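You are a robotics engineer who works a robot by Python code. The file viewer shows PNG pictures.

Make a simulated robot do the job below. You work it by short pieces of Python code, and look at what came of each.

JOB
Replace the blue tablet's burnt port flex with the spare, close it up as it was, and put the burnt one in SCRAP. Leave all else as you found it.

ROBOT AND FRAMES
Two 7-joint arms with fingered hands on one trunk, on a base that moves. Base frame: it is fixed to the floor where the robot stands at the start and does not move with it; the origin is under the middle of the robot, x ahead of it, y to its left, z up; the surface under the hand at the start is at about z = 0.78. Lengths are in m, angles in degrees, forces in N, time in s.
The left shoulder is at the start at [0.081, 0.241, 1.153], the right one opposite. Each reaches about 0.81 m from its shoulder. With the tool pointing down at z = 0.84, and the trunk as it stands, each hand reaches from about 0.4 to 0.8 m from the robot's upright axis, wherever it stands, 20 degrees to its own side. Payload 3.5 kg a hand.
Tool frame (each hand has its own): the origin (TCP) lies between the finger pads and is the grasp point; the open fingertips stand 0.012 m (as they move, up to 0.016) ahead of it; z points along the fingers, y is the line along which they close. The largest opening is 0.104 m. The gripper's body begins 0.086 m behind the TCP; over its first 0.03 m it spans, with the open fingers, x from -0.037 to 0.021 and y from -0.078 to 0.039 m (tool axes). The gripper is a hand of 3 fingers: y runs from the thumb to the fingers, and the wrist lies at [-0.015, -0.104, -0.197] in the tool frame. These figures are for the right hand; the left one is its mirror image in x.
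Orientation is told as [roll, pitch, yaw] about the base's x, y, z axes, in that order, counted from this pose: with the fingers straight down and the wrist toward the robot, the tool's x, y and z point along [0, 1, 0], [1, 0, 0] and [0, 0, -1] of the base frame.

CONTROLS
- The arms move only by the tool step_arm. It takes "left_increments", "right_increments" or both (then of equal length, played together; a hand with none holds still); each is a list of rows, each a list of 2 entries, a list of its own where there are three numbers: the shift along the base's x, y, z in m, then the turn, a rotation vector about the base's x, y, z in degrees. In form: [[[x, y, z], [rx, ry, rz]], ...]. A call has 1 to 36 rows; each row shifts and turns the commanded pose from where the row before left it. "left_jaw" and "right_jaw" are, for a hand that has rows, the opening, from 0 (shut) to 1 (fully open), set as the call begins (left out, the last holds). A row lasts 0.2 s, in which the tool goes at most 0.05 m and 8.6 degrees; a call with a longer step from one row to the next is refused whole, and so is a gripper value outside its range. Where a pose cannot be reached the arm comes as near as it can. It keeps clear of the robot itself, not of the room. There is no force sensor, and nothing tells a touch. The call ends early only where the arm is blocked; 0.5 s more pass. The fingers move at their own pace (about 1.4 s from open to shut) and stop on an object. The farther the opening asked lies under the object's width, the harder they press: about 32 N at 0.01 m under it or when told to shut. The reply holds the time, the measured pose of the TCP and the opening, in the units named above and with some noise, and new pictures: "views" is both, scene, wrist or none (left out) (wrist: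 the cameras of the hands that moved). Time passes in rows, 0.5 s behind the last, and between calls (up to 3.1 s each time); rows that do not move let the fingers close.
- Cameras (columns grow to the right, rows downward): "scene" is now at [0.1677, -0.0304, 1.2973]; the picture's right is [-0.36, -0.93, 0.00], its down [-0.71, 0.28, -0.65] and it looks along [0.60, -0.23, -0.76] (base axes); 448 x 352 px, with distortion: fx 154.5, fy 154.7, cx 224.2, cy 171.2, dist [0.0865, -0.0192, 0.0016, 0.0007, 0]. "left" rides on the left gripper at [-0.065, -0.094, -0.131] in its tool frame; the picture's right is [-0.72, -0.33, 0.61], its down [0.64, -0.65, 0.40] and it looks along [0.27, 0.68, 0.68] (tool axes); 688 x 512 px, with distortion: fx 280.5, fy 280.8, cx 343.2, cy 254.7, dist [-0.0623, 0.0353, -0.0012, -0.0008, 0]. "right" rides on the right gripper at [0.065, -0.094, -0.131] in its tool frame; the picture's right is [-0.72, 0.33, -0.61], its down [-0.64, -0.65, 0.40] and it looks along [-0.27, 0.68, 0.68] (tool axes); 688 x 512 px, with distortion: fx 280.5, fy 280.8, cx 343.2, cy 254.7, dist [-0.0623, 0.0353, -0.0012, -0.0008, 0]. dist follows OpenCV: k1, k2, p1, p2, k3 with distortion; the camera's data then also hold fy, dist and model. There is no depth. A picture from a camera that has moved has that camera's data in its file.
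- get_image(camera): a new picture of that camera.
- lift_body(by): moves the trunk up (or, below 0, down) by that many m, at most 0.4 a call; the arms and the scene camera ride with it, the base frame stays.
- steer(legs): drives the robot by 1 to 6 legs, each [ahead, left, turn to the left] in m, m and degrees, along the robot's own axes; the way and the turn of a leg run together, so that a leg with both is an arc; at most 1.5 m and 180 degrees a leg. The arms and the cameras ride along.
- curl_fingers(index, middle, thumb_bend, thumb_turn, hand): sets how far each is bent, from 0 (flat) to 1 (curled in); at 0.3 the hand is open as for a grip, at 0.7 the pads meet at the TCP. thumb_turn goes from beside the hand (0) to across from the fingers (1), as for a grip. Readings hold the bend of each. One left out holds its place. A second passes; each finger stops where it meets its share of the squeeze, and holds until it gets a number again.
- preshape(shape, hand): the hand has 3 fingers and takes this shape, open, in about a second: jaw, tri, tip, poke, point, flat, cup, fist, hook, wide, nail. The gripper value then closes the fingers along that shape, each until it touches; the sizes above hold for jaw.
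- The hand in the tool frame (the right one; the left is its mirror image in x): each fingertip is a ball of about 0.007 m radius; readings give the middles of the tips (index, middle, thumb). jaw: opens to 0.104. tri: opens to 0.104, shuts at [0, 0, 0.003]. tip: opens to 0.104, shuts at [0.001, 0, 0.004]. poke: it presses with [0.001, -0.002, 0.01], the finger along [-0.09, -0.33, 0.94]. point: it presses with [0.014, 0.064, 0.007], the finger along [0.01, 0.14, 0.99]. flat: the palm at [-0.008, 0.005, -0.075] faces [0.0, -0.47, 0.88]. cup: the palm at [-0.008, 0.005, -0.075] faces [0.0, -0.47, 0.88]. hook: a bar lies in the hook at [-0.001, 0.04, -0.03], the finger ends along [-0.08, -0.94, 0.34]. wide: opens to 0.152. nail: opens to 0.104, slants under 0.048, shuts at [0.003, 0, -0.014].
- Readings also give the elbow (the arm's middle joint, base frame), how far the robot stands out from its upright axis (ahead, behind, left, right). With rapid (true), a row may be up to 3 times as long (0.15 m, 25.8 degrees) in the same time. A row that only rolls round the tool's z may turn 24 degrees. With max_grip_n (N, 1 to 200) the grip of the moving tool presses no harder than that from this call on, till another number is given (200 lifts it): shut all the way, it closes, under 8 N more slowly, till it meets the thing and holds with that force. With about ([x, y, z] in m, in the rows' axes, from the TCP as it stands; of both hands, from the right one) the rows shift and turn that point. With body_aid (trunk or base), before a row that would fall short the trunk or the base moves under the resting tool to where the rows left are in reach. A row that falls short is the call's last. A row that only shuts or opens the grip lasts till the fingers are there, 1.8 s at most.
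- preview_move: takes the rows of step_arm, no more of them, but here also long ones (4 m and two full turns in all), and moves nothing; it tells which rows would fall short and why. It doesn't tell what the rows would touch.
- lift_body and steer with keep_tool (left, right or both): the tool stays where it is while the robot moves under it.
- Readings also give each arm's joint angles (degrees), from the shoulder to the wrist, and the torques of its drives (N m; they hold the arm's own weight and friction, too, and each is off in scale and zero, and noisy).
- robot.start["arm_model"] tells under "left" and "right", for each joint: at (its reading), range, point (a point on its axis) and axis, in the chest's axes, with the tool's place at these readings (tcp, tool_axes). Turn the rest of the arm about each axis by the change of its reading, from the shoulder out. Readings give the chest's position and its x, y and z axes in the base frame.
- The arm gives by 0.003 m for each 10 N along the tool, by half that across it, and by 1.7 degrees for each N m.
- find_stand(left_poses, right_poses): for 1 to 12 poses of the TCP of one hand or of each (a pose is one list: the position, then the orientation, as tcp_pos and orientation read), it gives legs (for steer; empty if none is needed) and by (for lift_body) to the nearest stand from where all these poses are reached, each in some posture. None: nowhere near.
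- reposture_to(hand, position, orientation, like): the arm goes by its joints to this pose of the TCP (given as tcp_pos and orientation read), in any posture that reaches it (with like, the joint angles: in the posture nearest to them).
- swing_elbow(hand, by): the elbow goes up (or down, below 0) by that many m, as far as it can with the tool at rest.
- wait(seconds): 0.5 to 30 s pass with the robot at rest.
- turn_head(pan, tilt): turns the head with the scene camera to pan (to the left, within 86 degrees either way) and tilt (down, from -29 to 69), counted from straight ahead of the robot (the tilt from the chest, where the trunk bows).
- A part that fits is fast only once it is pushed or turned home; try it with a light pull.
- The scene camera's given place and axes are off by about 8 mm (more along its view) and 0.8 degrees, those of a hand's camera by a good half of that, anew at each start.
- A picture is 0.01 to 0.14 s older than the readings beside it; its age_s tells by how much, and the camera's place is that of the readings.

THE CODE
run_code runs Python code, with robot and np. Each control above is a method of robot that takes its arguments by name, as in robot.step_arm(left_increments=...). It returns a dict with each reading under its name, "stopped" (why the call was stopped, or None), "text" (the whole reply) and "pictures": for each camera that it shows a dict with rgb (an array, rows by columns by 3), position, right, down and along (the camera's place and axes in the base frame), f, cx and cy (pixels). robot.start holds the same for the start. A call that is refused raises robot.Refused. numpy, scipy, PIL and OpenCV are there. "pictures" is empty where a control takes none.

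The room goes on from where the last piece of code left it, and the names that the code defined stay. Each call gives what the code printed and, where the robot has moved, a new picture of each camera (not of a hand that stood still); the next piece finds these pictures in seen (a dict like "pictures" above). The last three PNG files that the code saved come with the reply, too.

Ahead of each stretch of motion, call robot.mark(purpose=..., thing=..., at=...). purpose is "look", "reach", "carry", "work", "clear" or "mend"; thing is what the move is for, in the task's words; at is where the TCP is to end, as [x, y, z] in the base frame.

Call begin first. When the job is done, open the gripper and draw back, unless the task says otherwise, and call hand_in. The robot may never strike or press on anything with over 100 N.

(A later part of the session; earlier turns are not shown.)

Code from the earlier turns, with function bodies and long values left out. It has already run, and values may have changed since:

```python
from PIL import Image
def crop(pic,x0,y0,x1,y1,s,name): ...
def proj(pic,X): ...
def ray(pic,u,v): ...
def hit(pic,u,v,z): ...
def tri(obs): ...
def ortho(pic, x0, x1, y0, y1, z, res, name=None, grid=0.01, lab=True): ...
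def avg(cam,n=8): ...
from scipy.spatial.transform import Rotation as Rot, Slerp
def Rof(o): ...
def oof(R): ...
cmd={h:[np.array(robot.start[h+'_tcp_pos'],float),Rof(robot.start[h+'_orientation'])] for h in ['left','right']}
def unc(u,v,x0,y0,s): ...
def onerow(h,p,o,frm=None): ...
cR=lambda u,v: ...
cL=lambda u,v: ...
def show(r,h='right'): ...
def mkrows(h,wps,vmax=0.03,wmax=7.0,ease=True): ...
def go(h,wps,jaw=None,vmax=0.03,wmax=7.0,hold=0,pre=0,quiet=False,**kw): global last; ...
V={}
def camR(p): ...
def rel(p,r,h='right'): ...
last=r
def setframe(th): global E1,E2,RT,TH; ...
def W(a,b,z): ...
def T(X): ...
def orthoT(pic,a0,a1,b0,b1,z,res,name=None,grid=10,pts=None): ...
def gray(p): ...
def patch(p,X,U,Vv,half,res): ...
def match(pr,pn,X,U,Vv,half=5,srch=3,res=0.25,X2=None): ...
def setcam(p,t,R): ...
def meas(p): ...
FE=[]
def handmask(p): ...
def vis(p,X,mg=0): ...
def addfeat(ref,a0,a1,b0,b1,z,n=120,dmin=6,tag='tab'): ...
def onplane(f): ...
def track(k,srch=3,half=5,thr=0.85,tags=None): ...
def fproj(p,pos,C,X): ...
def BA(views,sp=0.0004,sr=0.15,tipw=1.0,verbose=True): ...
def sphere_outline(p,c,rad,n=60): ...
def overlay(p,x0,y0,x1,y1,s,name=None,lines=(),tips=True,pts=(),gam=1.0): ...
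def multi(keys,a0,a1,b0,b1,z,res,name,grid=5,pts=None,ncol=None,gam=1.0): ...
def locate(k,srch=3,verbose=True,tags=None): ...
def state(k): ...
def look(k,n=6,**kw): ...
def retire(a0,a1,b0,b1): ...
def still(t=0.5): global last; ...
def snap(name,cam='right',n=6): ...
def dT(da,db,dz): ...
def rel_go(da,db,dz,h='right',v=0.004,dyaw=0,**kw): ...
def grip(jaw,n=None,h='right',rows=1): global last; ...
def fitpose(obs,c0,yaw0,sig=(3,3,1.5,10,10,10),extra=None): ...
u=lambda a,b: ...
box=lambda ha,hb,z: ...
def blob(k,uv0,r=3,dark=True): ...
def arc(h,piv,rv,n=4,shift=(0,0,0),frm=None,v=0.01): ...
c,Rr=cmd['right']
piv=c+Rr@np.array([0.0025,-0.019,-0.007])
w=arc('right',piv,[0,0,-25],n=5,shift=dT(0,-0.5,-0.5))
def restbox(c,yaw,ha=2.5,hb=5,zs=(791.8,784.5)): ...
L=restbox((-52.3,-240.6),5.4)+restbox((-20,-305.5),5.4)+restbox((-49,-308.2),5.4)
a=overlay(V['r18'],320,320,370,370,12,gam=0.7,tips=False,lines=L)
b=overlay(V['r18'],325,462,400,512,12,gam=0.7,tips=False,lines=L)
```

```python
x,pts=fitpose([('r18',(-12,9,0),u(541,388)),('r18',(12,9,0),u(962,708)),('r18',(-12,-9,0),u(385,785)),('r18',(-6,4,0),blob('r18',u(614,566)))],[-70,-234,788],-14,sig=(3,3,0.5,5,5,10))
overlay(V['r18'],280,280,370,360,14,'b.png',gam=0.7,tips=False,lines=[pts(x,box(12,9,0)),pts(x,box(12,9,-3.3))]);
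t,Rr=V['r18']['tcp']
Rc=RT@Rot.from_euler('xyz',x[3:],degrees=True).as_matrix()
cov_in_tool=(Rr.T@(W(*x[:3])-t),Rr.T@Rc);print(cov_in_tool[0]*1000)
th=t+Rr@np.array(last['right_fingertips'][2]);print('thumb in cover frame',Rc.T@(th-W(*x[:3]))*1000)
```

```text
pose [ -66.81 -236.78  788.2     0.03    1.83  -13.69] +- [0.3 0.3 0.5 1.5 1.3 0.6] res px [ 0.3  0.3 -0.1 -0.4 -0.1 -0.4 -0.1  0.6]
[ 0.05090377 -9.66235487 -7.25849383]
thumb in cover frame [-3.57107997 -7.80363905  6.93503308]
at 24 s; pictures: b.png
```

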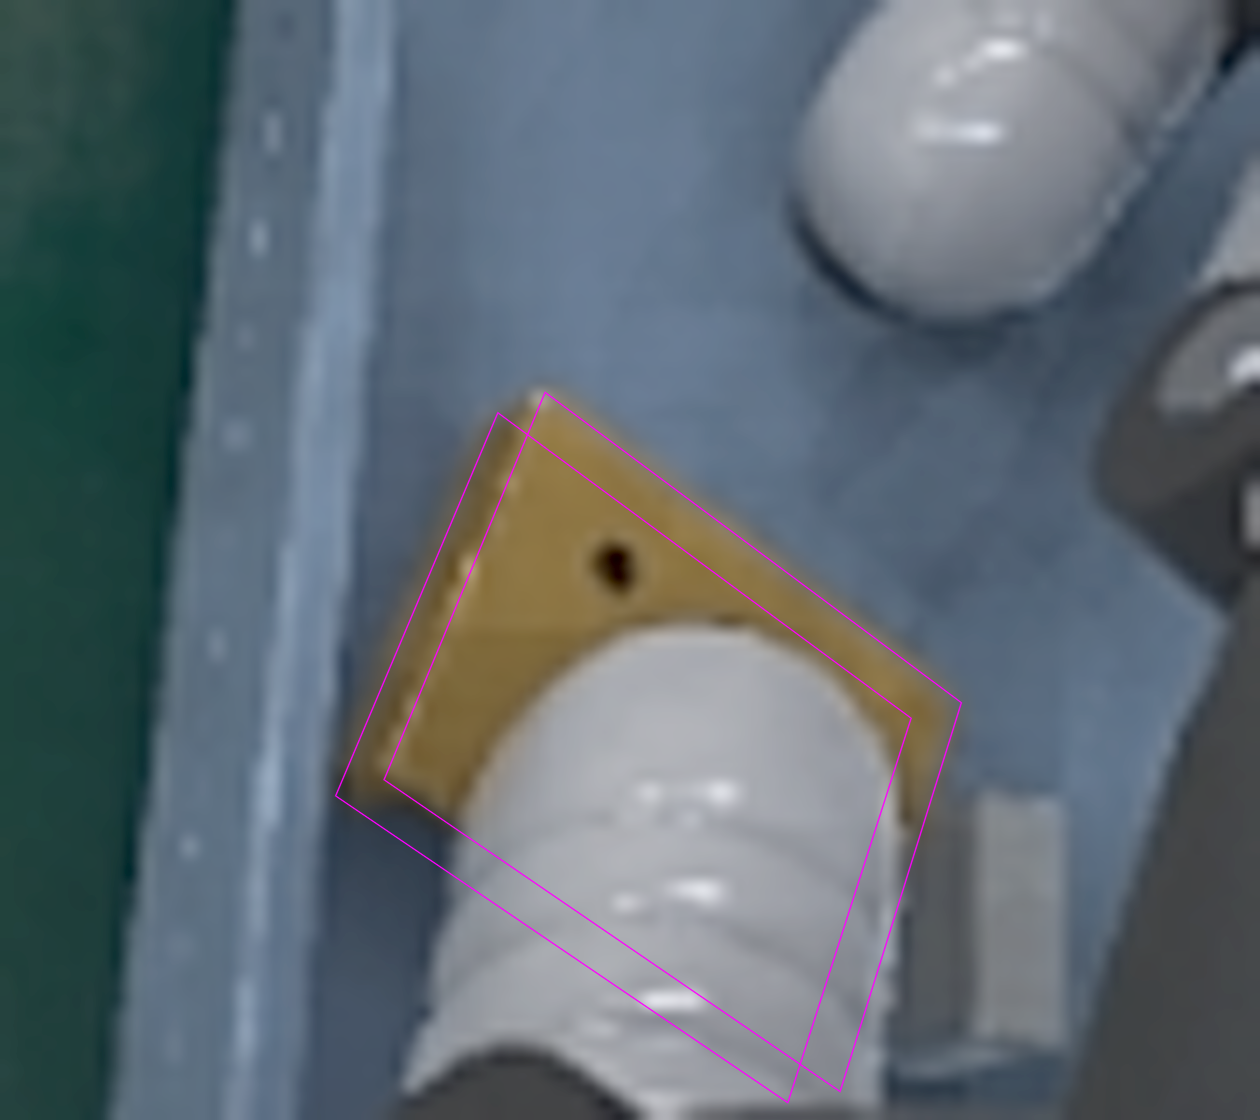

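```python
def tool_for(part_in_tool,c,rpy):
    Rc=RT@Rot.from_euler('xyz',rpy,degrees=True).as_matrix()
    Rr=Rc@part_in_tool[1].T
    return W(*c)-Rr@part_in_tool[0],Rr
p1,R1=tool_for(cov_in_tool,(-40.2,-224.3,790.0),(-4,1.8,5.4));print(T(p1),oof(R1))
robot.mark(purpose='mend',thing='gold connector cover, off the thumb nail against the rests',at=list(map(float,p1)))
c,Rr=cmd['right']
r=go('right',[(c+dT(-1.5,0,11),Rr,0.005),(p1+dT(0,0,9),R1,0.01),(p1,R1,0.003)])
look('r19',srch=6)
L=restbox((-52.3,-240.8),5.4)+restbox((-30.4,-238.7),5.4)
overlay(V['r19'],280,280,380,380,11,'b.png',gam=0.7,tips=False,lines=L);
```

```text
[ -40.29780959 -215.17253249  782.0798235 ] [-0.39115447  4.03682244 71.24452062]
t 26.6 stop None | pos [0.4829, -0.3224, 0.7832] ori [-0.6, 4.1, 71.2] w 0.0203 tips [[0.0023, 0.0177, -0.0133], [-0.0087, -0.0044, -0.0472], [0.003, -0.0178, -0.015]] bend [0.72, 0.93, 0.5, 1.0]
   q [31.5, 43.9, -15.3, 89.5, 75.1, -83.1, -59.7] tq [8.31, 8.83, 4.55, 2.8, 0.34, 0.18, 0.02] chest [0.0613, -0.0002, 1.1563]
   cmd [ 0.4825 -0.3234  0.7821] [-0.39  4.04 71.24] rows 9
r19 n 36 med 0.13 vis-meas [ 0.12 -1.02 -1.34  0.06  0.01  0.  ]
  tcpT [ -40.18 -215.12  781.86] ori [-0.57  4.05 71.21] cmdT [ -40.3  -215.17  782.08] index [ -43.  -196.6  793.9] thumb [ -43.  -231.9  798.1] mid [ -43.  -214.2  796. ]
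at 27 s; pictures: scene, right, b.png
```

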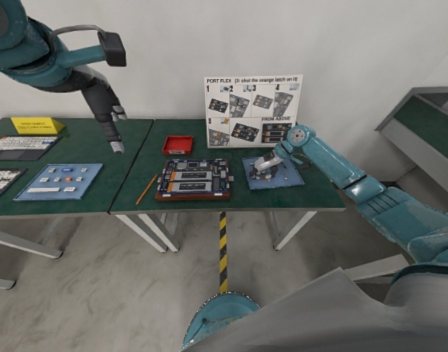

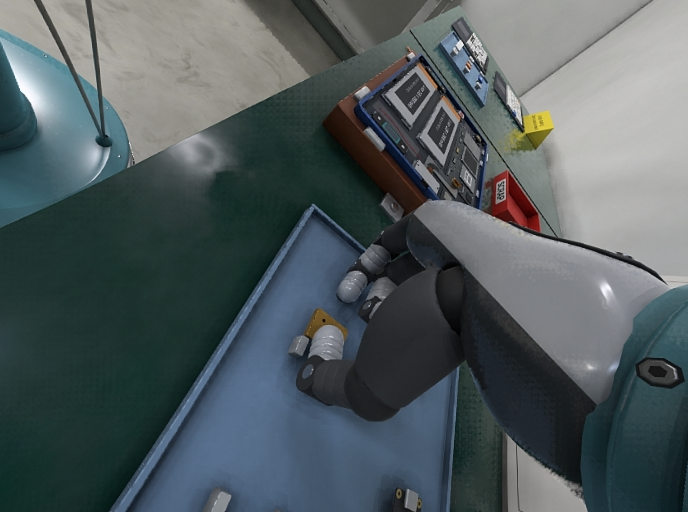

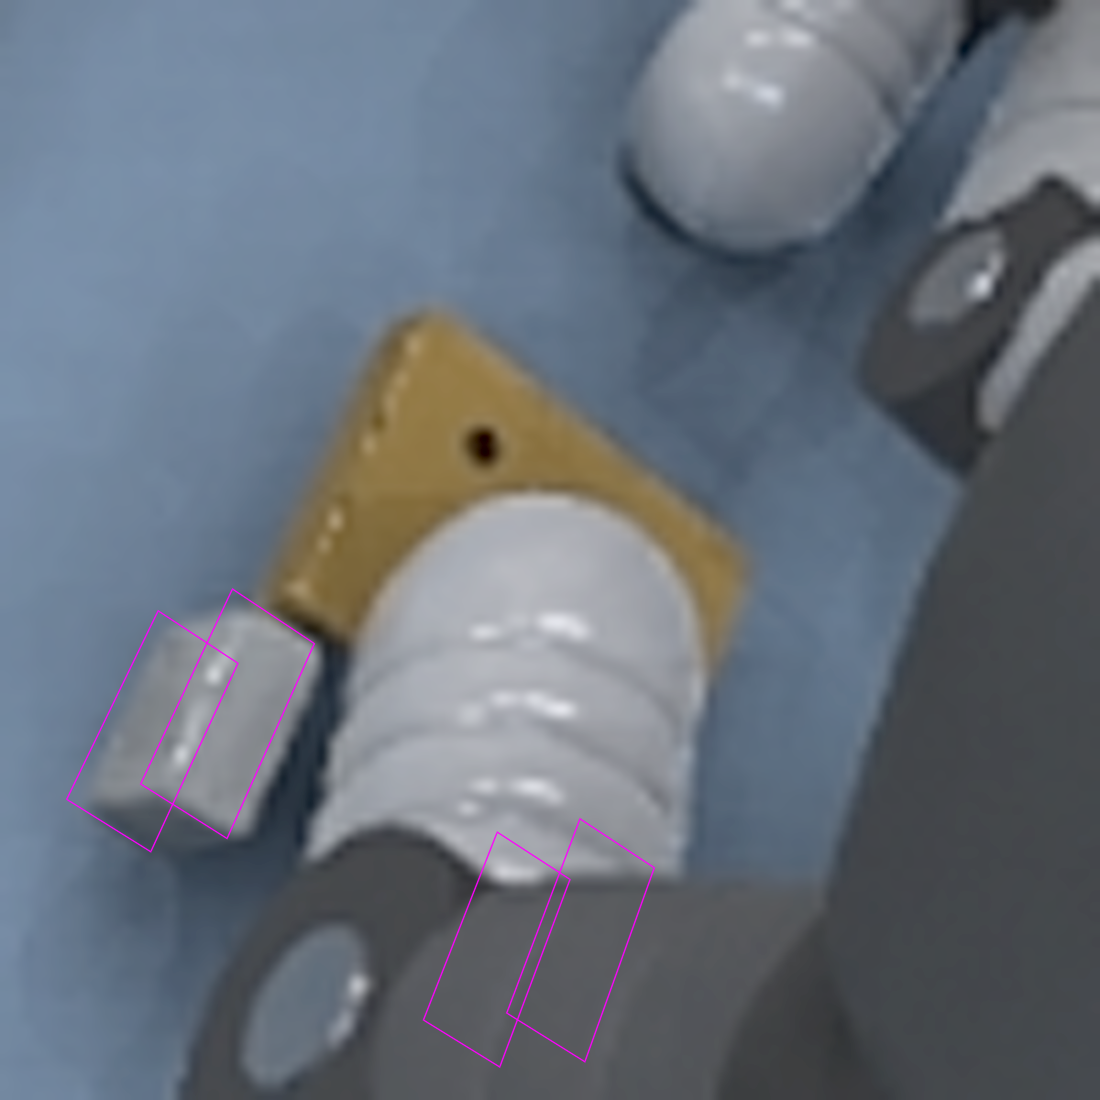

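```python
r=rel_go(0.7,-0.7,-4.0,v=0.002,max_grip_n=20)
look('r20',srch=6)
r=rel_go(0.45,-4.5,0,v=0.003,jaw=0.30)
look('r21',srch=6)
a=overlay(V['r20'],280,275,370,380,8,gam=0.7,tips=False,lines=L)
b=overlay(V['r21'],280,275,370,380,8,gam=0.7,tips=False,lines=L)
Image.fromarray(np.hstack([a,b])).save('a.png')
```

```text
t 27.5 stop None | pos [0.4832, -0.3248, 0.7785] ori [-0.6, 4.0, 71.1] w 0.0203 tips [[0.0023, 0.0177, -0.0133], [-0.0087, -0.0044, -0.0472], [0.0025, -0.019, -0.0147]] bend [0.72, 0.93, 0.5, 1.0]
   q [31.4, 43.7, -15.4, 88.9, 75.0, -82.7, -60.3] tq [8.12, 8.91, 4.16, 3.15, 0.15, 0.09, 0.04] chest [0.061, -0.0001, 1.1563]
   cmd [ 0.483  -0.3243  0.7781] [-0.39  4.04 71.24] rows 3
r20 n 31 med 0.18 vis-meas [-0.03  0.67  0.14  0.   -0.06 -0.  ]
  tcpT [ -39.23 -215.58  778.64] ori [-0.66  3.98 71.09] cmdT [ -39.6  -215.87  778.08] index [ -42.  -197.1  790.7] thumb [ -41.6 -233.6  794.6] mid [ -41.8 -215.3  792.6]
t 28.4 stop None | pos [0.4809, -0.3273, 0.7796] ori [-0.7, 4.0, 71.1] w 0.0345 tips [[0.0024, 0.0229, -0.0135], [-0.0087, -0.0044, -0.0472], [0.0011, -0.0264, -0.0147]] bend [0.69, 0.93, 0.45, 1.0]
   q [31.1, 44.1, -15.0, 88.8, 75.4, -82.7, -60.7] tq [7.53, 9.12, 3.75, 2.09, -0.03, -0.28, 0.02] chest [0.0611, 0.0, 1.1563]
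   cmd [ 0.4818 -0.3287  0.7781] [-0.39  4.04 71.24] rows 2
r21 n 37 med 0.13 vis-meas [ 1.57 -0.59 -0.69 -0.03  0.01 -0.04]
  tcpT [ -38.94 -219.98  778.91] ori [-0.7   4.03 71.06] cmdT [ -39.15 -220.37  778.08] index [ -41.9 -196.2  790.7] thumb [ -39.8 -245.3  795.4] mid [ -40.8 -220.8  793.1]
at 28 s; pictures: scene, right, a.png
```

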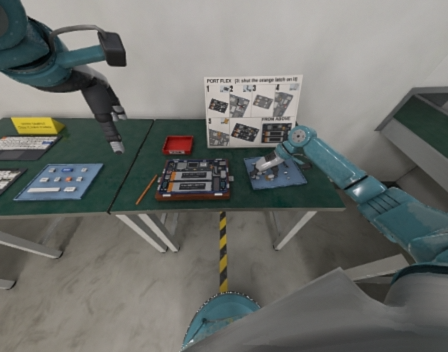

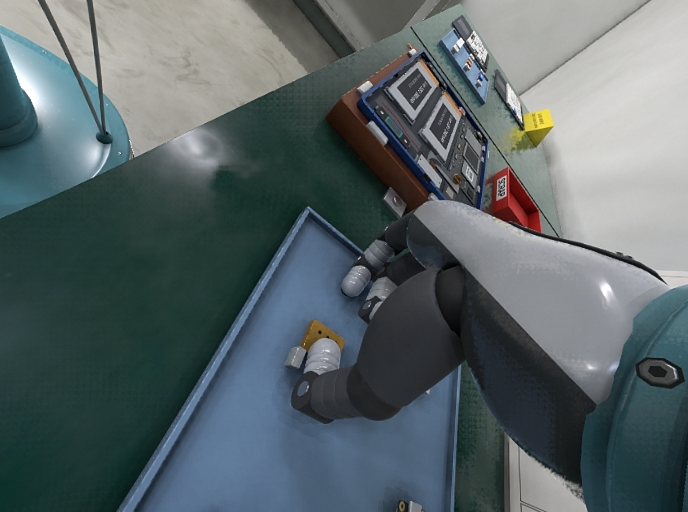

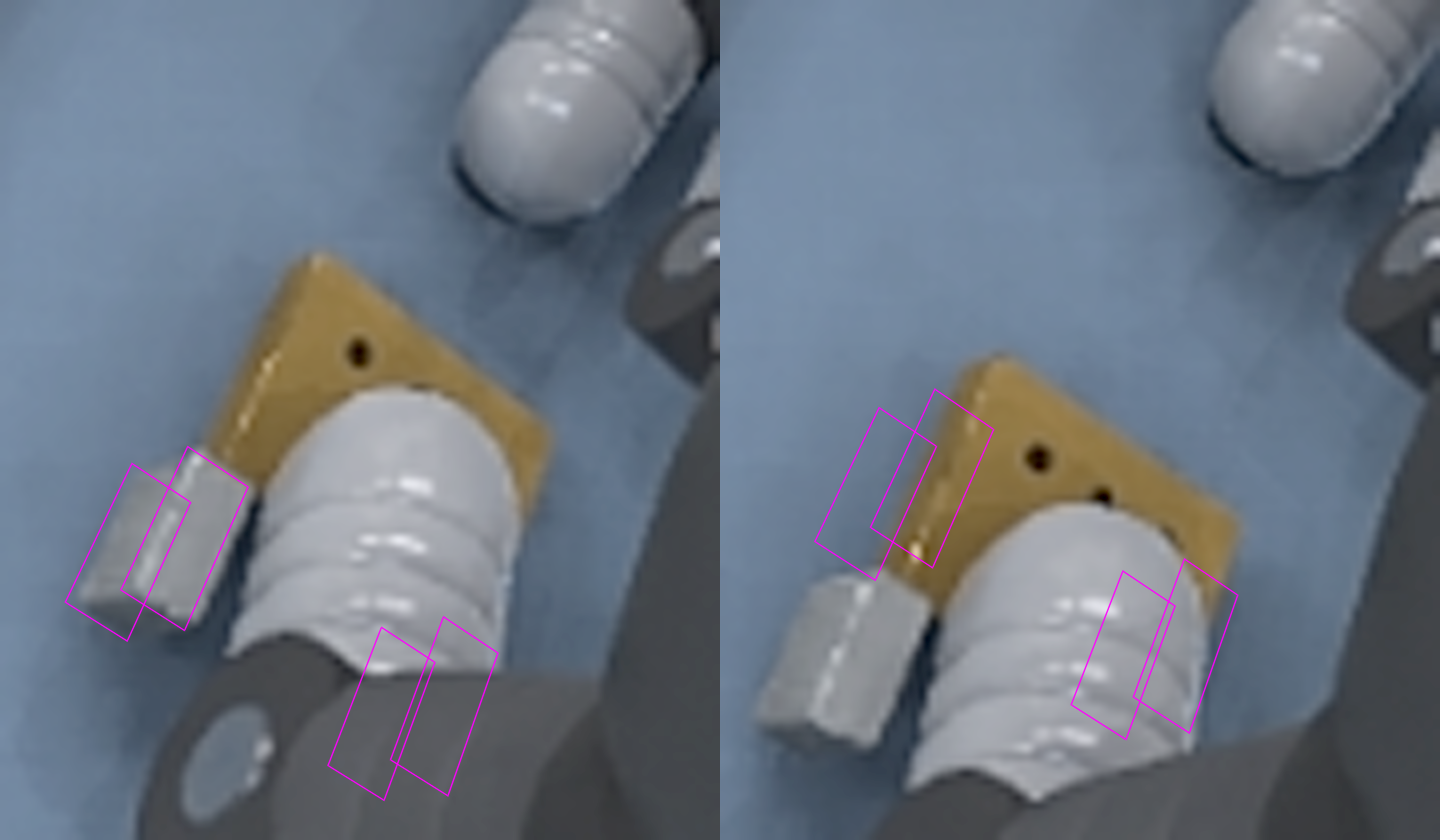

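```python
c,Rr=cmd['right']
piv=c+Rr@np.array([0.002,-0.025,-0.007])
w=arc('right',piv,-E1*3.5,n=3,shift=dT(0,0,-0.5),v=0.002)
r=go('right',w,wmax=2)
look('r22',srch=6)
a=overlay(V['r21'],280,275,370,380,8,gam=0.7,tips=False)
b=overlay(V['r22'],280,275,370,380,8,gam=0.7,tips=False)
Image.fromarray(np.hstack([a,b])).save('a.png')
```

```text
t 29.3 stop None | pos [0.4811, -0.3273, 0.7799] ori [-0.8, 7.0, 71.1] w 0.033 tips [[0.0021, 0.0229, -0.014], [-0.0087, -0.0044, -0.0472], [0.0027, -0.0249, -0.0148]] bend [0.7, 0.93, 0.48, 1.0]
   q [32.6, 44.1, -17.0, 89.4, 72.9, -83.8, -58.6] tq [6.86, 8.14, 2.81, 1.21, -0.51, -0.26, -0.09] chest [0.0607, 0.0002, 1.1564]
   cmd [ 0.4816 -0.3292  0.7761] [-0.31  7.54 71.25] rows 2
r22 n 44 med 0.17 vis-meas [ 1.79 -0.5  -0.73  0.12  0.11  0.03]
  tcpT [ -38.53 -219.82  779.17] ori [-0.66  6.92 71.15] cmdT [ -39.15 -220.95  776.1 ] index [ -41.3 -195.5  790.3] thumb [ -40.9 -242.8  796.8] mid [ -41.1 -219.1  793.6]
at 29 s; pictures: scene, a.png
```

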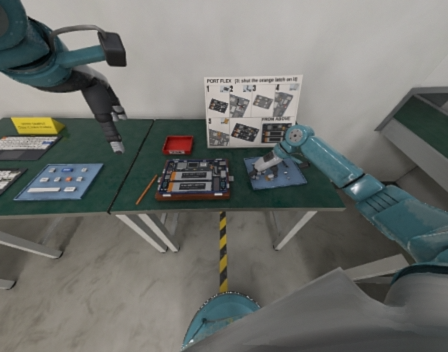

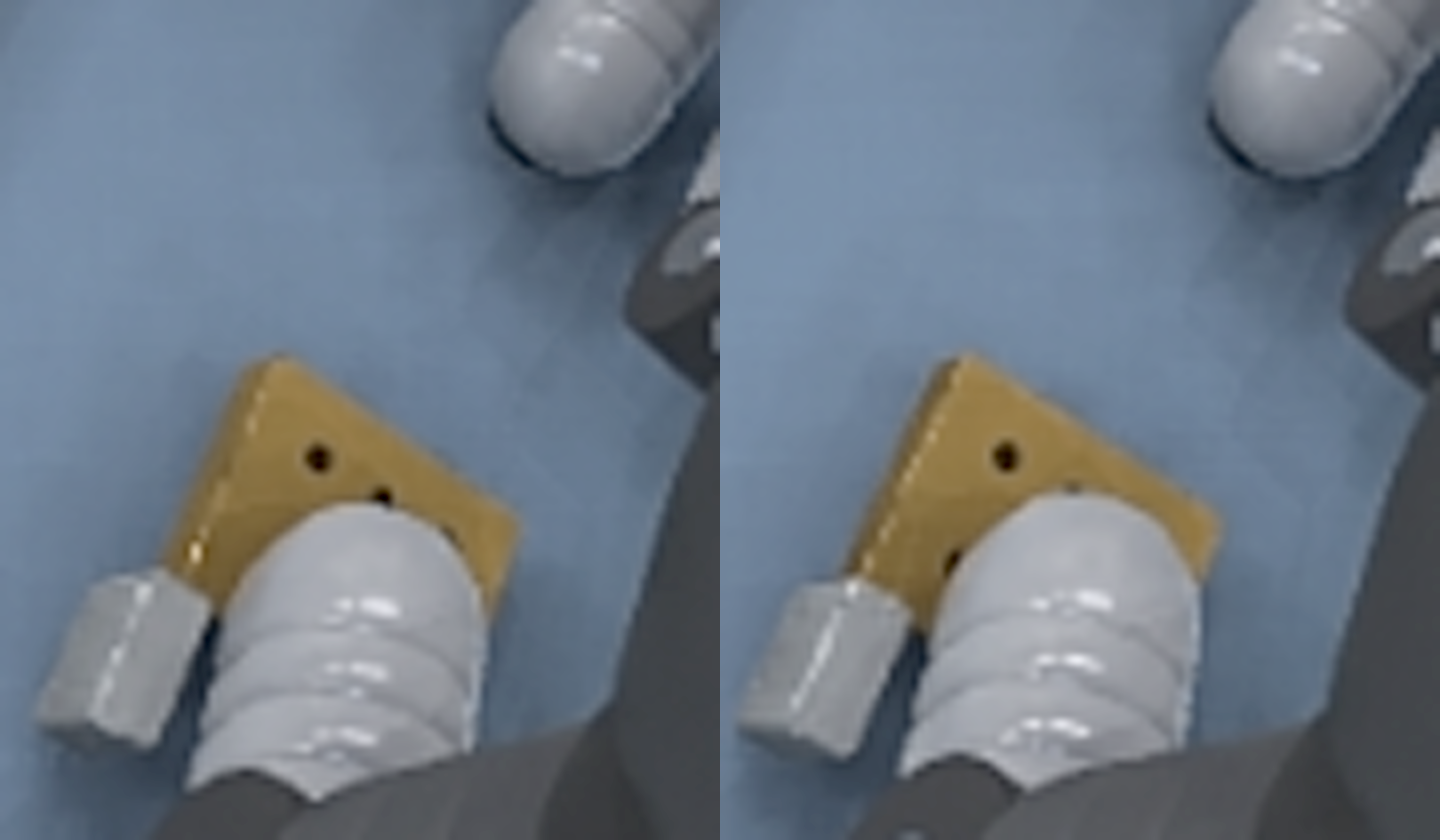

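```python
r=rel_go(0,-2.5,1.5,v=0.002,jaw=0.38)
look('r23',srch=6)
a=overlay(V['r22'],275,275,365,390,8,gam=0.7,tips=False)
b=overlay(V['r23'],275,275,365,390,8,gam=0.7,tips=False)
Image.fromarray(np.hstack([a,b])).save('a.png')
```

```text
t 30.1 stop None | pos [0.4803, -0.3316, 0.7783] ori [-0.2, 7.2, 71.2] w 0.0411 tips [[0.0011, 0.0266, -0.0157], [-0.0087, -0.0044, -0.0472], [0.0005, -0.0279, -0.0149]] bend [0.65, 0.93, 0.43, 1.0]
   q [32.7, 44.4, -16.9, 88.9, 73.3, -84.4, -58.9] tq [7.74, 6.47, 2.91, 2.35, 0.0, 0.27, 0.06] chest [0.0607, -0.0001, 1.1564]
   cmd [ 0.4808 -0.3316  0.7776] [-0.31  7.54 71.25] rows 2
r23 n 42 med 0.16 vis-meas [ 0.7  -0.04  0.46  0.07  0.01 -0.01]
  tcpT [ -38.9  -223.67  778.76] ori [-0.17  7.13 71.2 ] cmdT [ -39.15 -223.45  777.6 ] index [ -40.6 -195.4  791. ] thumb [ -38.9 -249.5  797. ] mid [ -39.8 -222.4  794. ]
at 30 s; pictures: scene, right, a.png
```

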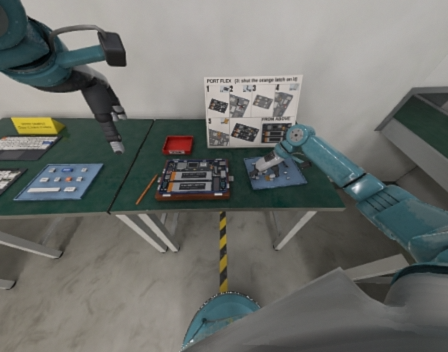

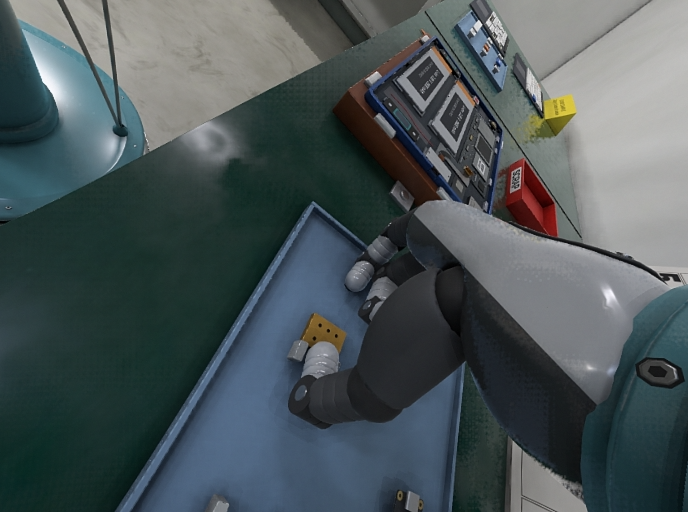

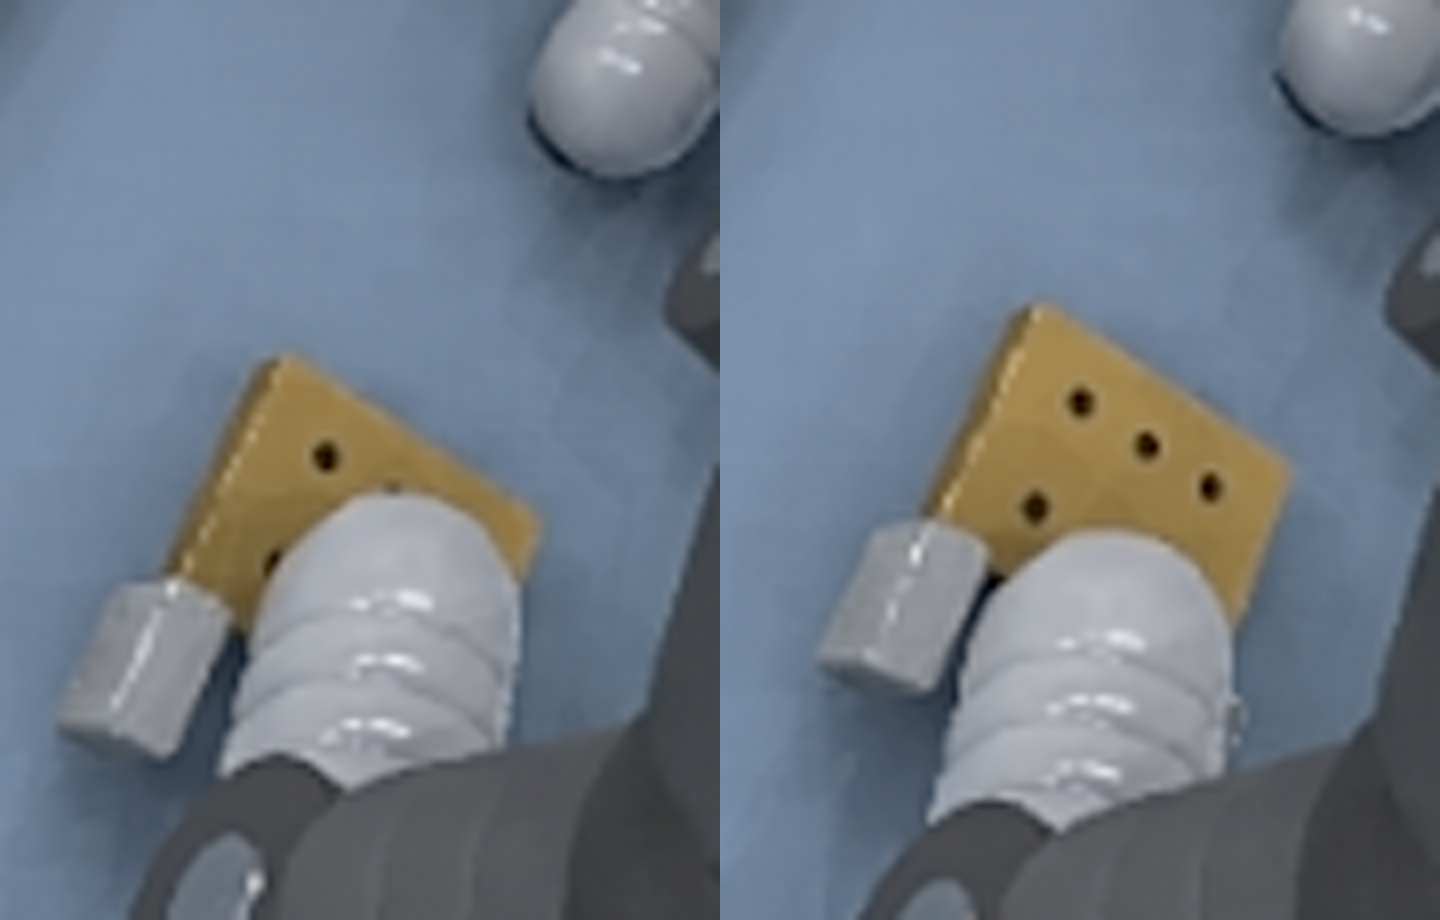

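```python
robot.mark(purpose='reach',thing='silver port bracket',at=list(map(float,W(-32.6,-54,803))))
c,Rr=cmd['right']
r=go('right',[(c+dT(0,0,14),Rr,0.007),(W(-38,-200,830),[0,0,60]),(W(-33,-80,845),[0,0,-5]),(W(-32.6,-54,820),[0,0,-20],0.015)],wmax=8)
r=rel_go(0,0,-8,jaw=0.30,v=0.003)
look('r24',srch=6)
overlay(V['r24'],180,160,420,400,6,'a.png',gam=0.8);
```

```text
t 33.5 stop None | pos [0.5462, -0.1736, 0.8217] ori [0.1, -0.1, -20.2] w 0.0411 tips [[0.0013, 0.0268, -0.0136], [-0.0087, -0.0044, -0.0472], [0.0005, -0.0279, -0.0149]] bend [0.64, 0.93, 0.42, 1.0]
   q [35.8, 13.0, -29.1, 106.2, -3.6, -97.7, 46.8] tq [10.23, 0.32, 2.1, 4.02, -0.43, 0.28, 0.09] chest [0.0612, 0.0001, 1.1563]
   cmd [ 0.5449 -0.1746  0.82  ] [  0.   0. -20.] rows 15
t 34.5 stop None | pos [0.5452, -0.1742, 0.8128] ori [0.1, 0.0, -20.0] w 0.0299 tips [[0.0021, 0.0198, -0.0138], [-0.0097, -0.0033, -0.0479], [0.0019, -0.0216, -0.0163]] bend [0.71, 0.94, 0.5, 1.0]
   q [35.0, 13.1, -29.4, 105.5, -3.9, -96.2, 47.1] tq [9.53, 1.14, 2.25, 4.35, -0.36, 0.34, 0.04] chest [0.0611, -0.0002, 1.1563]
   cmd [ 0.5449 -0.1746  0.812 ] [  0.   0. -20.] rows 3
r24 n 46 med 0.29 vis-meas [-0.26  0.7  -0.78  0.02 -0.01  0.05]
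  tcpT [-32.71 -52.82 812.02] ori [  0.12  -0.01 -19.95] cmdT [-32.6 -54.  812. ] index [-12.9 -50.7 825.8] thumb [-54.3 -51.  828.3] mid [-33.6 -50.9 827.1]
at 34 s; pictures: scene, right, a.png
```

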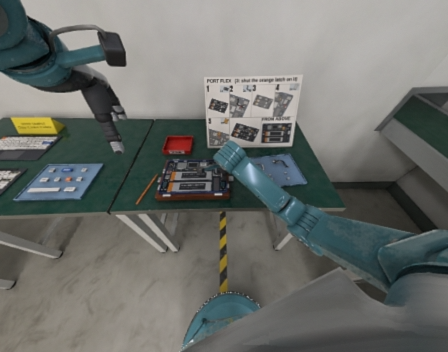

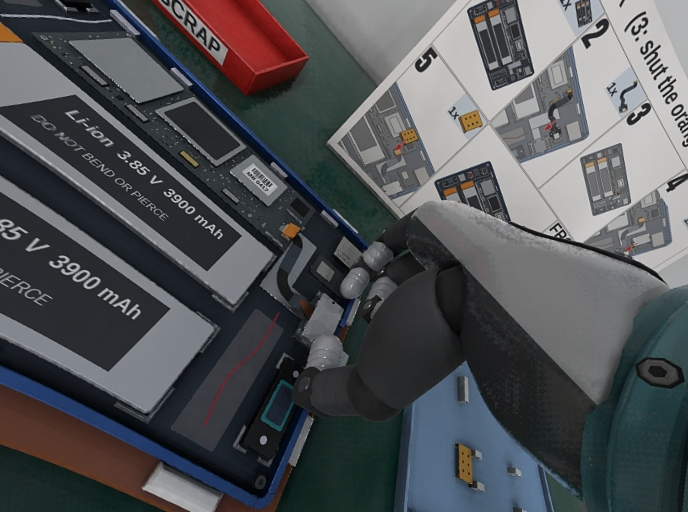

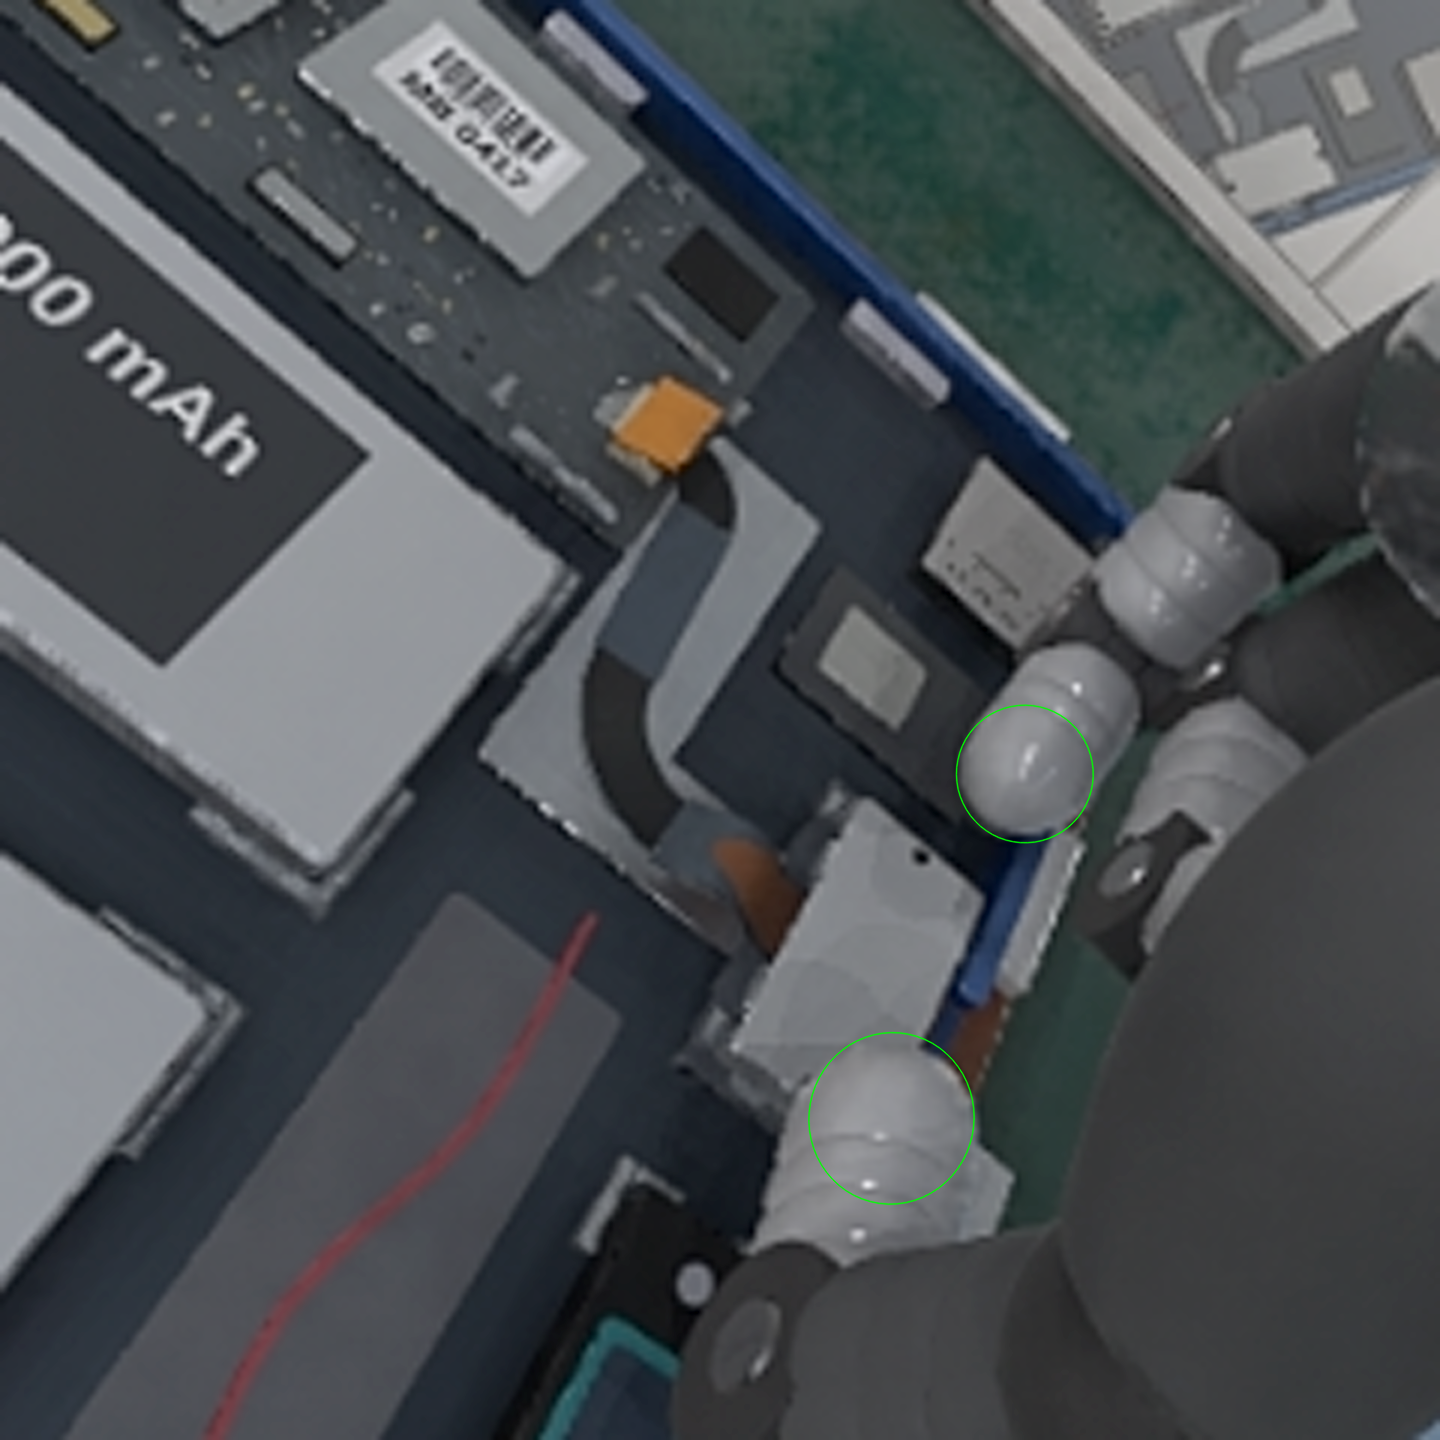

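```python
TRAYV=['r0','r1','r8','r9','r10','r11']
for f in FE:
    if f['tag']=='tray':
        for k in list(f['obs']):
            if k not in TRAYV: del f['obs'][k]
    elif f.get('gone'):
        for k in list(f['obs']):
            if k not in ['r0','r1','r2','r2b','l0','r3b']: del f['obs'][k]
n2=len(FE)
addfeat('r24',-120,45,-70,120,810,160,dmin=5,tag='tab')
keep=[]
for f in FE[n2:]:
    q=T(f['X'])
    if (-13<q[0]<21 and -14<q[1]<15) or (-54<q[0]<-13 and -66<q[1]<-38) or (-42<q[0]<10 and -45<q[1]<-8): continue
    keep.append(f)
FE[n2:]=keep
def track(k,srch=3,half=5,thr=0.85,tags=None):
    n=0
    for f in FE:
        if f['ref']==k or (tags and f['tag'] not in tags) or (f.get('gone') and not tags): continue
        f['obs'].pop(k,None)
        if not vis(V[k],f['X']): continue
        m=match(V[f['ref']],V[k],onplane(f),f['U'],f['V'],half,srch,0.25 if srch<6 else 0.5,X2=f['X'])
        if m and m[1]>thr: f['obs'][k]=m[0];n+=1
    return n
vs=['r0','r1','r2b','l0','r3b','r4','r7','r8','r9','r11','r18','r19','r23','r24']
for k in vs: track(k,srch=3.5)
# pose priors: mean of reading and command for free-air views
_meas0=meas
def meas(p):
    t,R=_meas0(p)
    if p.get('free'): t=(t+p['cmd'][0]*1.0)/2
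    return t,R
for k in ['r0','r1','r2b','r3b','r4','r7','r8','r9','r11','r19','r24']: V[k]['free']=True
BA(vs,sp=0.0006,sr=0.1)
for k in vs: track(k,srch=2)
BA(vs,sp=0.0006,sr=0.1)
state('r24')
multi(['r3b','r24'],-56,-12,-72,-28,812.0,0.07,'a.png',gam=0.7)
multi(['r23','r24'],-14,20,-20,16,811.0,0.05,'b.png',gam=0.7)
overlay(V['r24'],260,205,320,265,20,'c.png',gam=0.7,tips=False);
```

```text
mount R [-0.2   6.08 -3.54 -0.43 -0.58 -0.72] +- [0.36 0.37 0.65 0.06 0.06 0.09]
mount L [ 4.16  3.59  2.75 -0.29 -0.4   0.24] +- [1.37 1.29 1.25 0.17 0.17 0.14]
r0 177 med 0.1 d [-0.25 -0.46  0.05 -0.03  0.07  0.03]
r1 190 med 0.1 d [ 0.06  0.29 -0.21  0.03 -0.06 -0.06]
r2b 178 med 0.09 d [ 0.18  0.33  0.2  -0.01  0.04 -0.05]
l0 145 med 0.16 d [ 0.05  0.06 -0.04 -0.02 -0.01 -0.01]
r3b 165 med 0.06 d [-0.29 -0.32  0.37 -0.02 -0.05 -0.04]
r4 145 med 0.06 d [ 0.29 -0.67 -0.07 -0.02 -0.03 -0.02]
r7 148 med 0.06 d [-0.18  0.37 -0.09 -0.03 -0.02 -0.01]
r8 73 med 0.12 d [-0.4   0.36 -0.56  0.03  0.07 -0.01]
r9 66 med 0.12 d [-0.19  0.63  0.42 -0.05 -0.03  0.1 ]
r11 63 med 0.08 d [ 0.18  0.11  0.4   0.02 -0.03  0.12]
r18 54 med 0.2 d [ 0.07 -0.59 -0.83 -0.02  0.03 -0.09]
r19 59 med 0.11 d [-0.14 -0.21 -0.47  0.05  0.03  0.01]
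r23 67 med 0.13 d [ 0.38 -0.11  0.77  0.07  0.03 -0.01]
r24 140 med 0.08 d [ 0.3   0.27  0.1  -0.02  0.    0.08]
tip r2b [ 0.7 -0.1]
tip r2b [-0.6 -0. ]
tip r0 [0.2 0.2]
mount R [-0.23  6.05 -3.54 -0.43 -0.57 -0.73] +- [0.36 0.37 0.65 0.06 0.06 0.09]
mount L [ 4.15  3.5   2.67 -0.3  -0.4   0.23] +- [1.37 1.28 1.25 0.17 0.17 0.14]
r0 180 med 0.11 d [-0.29 -0.46  0.06 -0.04  0.06  0.02]
r1 189 med 0.1 d [ 0.05  0.27 -0.21  0.03 -0.06 -0.06]
r2b 178 med 0.08 d [ 0.18  0.32  0.24 -0.01  0.03 -0.05]
l0 144 med 0.15 d [ 0.05  0.06 -0.04 -0.02 -0.01 -0.01]
r3b 163 med 0.06 d [-0.3  -0.33  0.4  -0.02 -0.05 -0.04]
r4 144 med 0.06 d [ 0.28 -0.67 -0.04 -0.02 -0.04 -0.02]
r7 147 med 0.06 d [-0.19  0.36 -0.05 -0.04 -0.02 -0.01]
r8 71 med 0.12 d [-0.39  0.35 -0.58  0.03  0.07 -0.01]
r9 66 med 0.12 d [-0.18  0.62  0.41 -0.05 -0.03  0.1 ]
r11 65 med 0.1 d [ 0.18  0.09  0.39  0.03 -0.02  0.12]
r18 58 med 0.2 d [ 0.18 -0.48 -0.91 -0.02  0.05 -0.08]
r19 62 med 0.11 d [-0.12 -0.13 -0.57  0.07  0.04  0.01]
r23 73 med 0.12 d [ 0.33 -0.21  0.79  0.07  0.04 -0.02]
r24 140 med 0.08 d [ 0.3   0.29  0.13 -0.03 -0.    0.08]
tip r2b [ 0.7 -0.1]
tip r2b [-0.6 -0. ]
tip r0 [0.2 0.2]
  tcpT [-32.34 -53.39 812.53] ori [  0.07  -0.01 -19.92] cmdT [-32.6 -54.  812. ] index [-12.5 -51.3 826.3] thumb [-53.9 -51.5 828.8] mid [-33.2 -51.4 827.6]
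at 34 s; pictures: a.png, b.png, c.png
```

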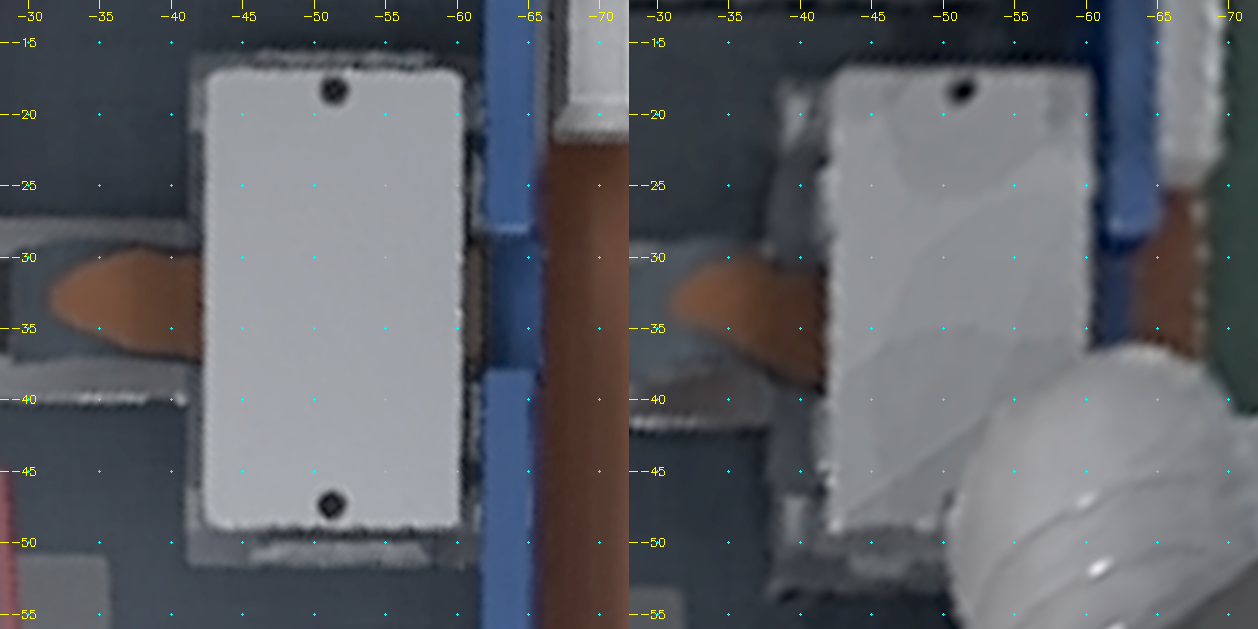

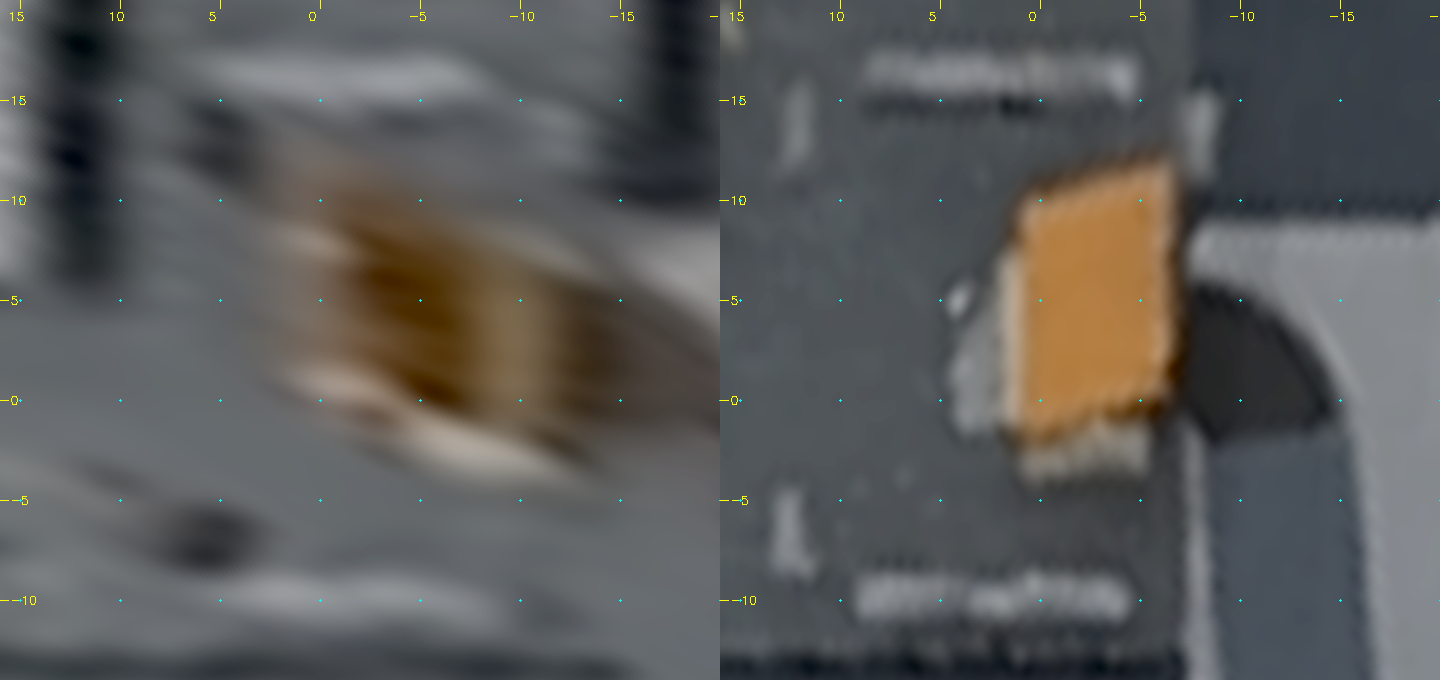

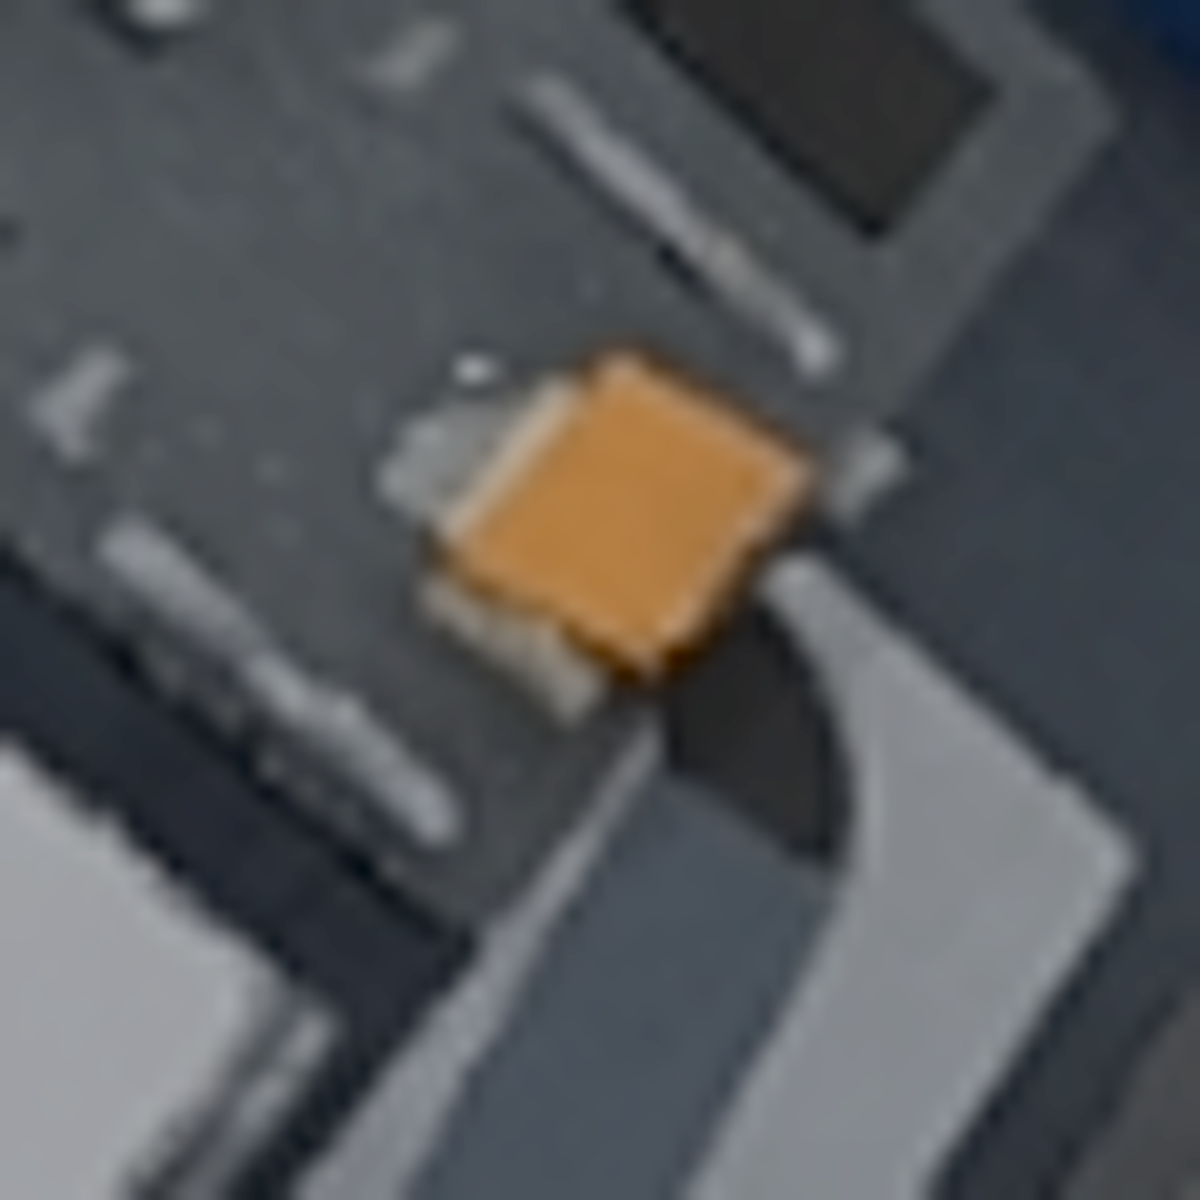

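```python
r=rel_go(1.2,0,-8.8,v=0.003)
look('r25',srch=4)
overlay(V['r25'],280,255,390,385,9,'a.png',gam=0.7);
```

```text
t 35.6 stop None | pos [0.5465, -0.1747, 0.8036] ori [0.0, 0.0, -19.8] w 0.0306 tips [[0.002, 0.0229, -0.013], [-0.0092, -0.0043, -0.0468], [0.002, -0.023, -0.0148]] bend [0.69, 0.93, 0.5, 1.0]
   q [34.4, 13.2, -29.5, 104.3, -4.1, -94.6, 47.3] tq [9.06, 0.56, 1.96, 3.81, -0.26, 0.13, 0.02] chest [0.061, -0.0002, 1.1564]
   cmd [ 0.546  -0.175   0.8032] [  0.   0. -20.] rows 3
r25 n 137 med 0.09 vis-meas [-0.    0.24  0.59  0.07 -0.05 -0.11]
  tcpT [-31.06 -53.31 804.19] ori [  0.08  -0.03 -19.91] cmdT [-31.4 -54.  803.2] index [ -8.2 -51.3 817.2] thumb [-54.1 -51.4 819. ] mid [-31.1 -51.3 818.1]
at 36 s; pictures: scene, right, a.png
```

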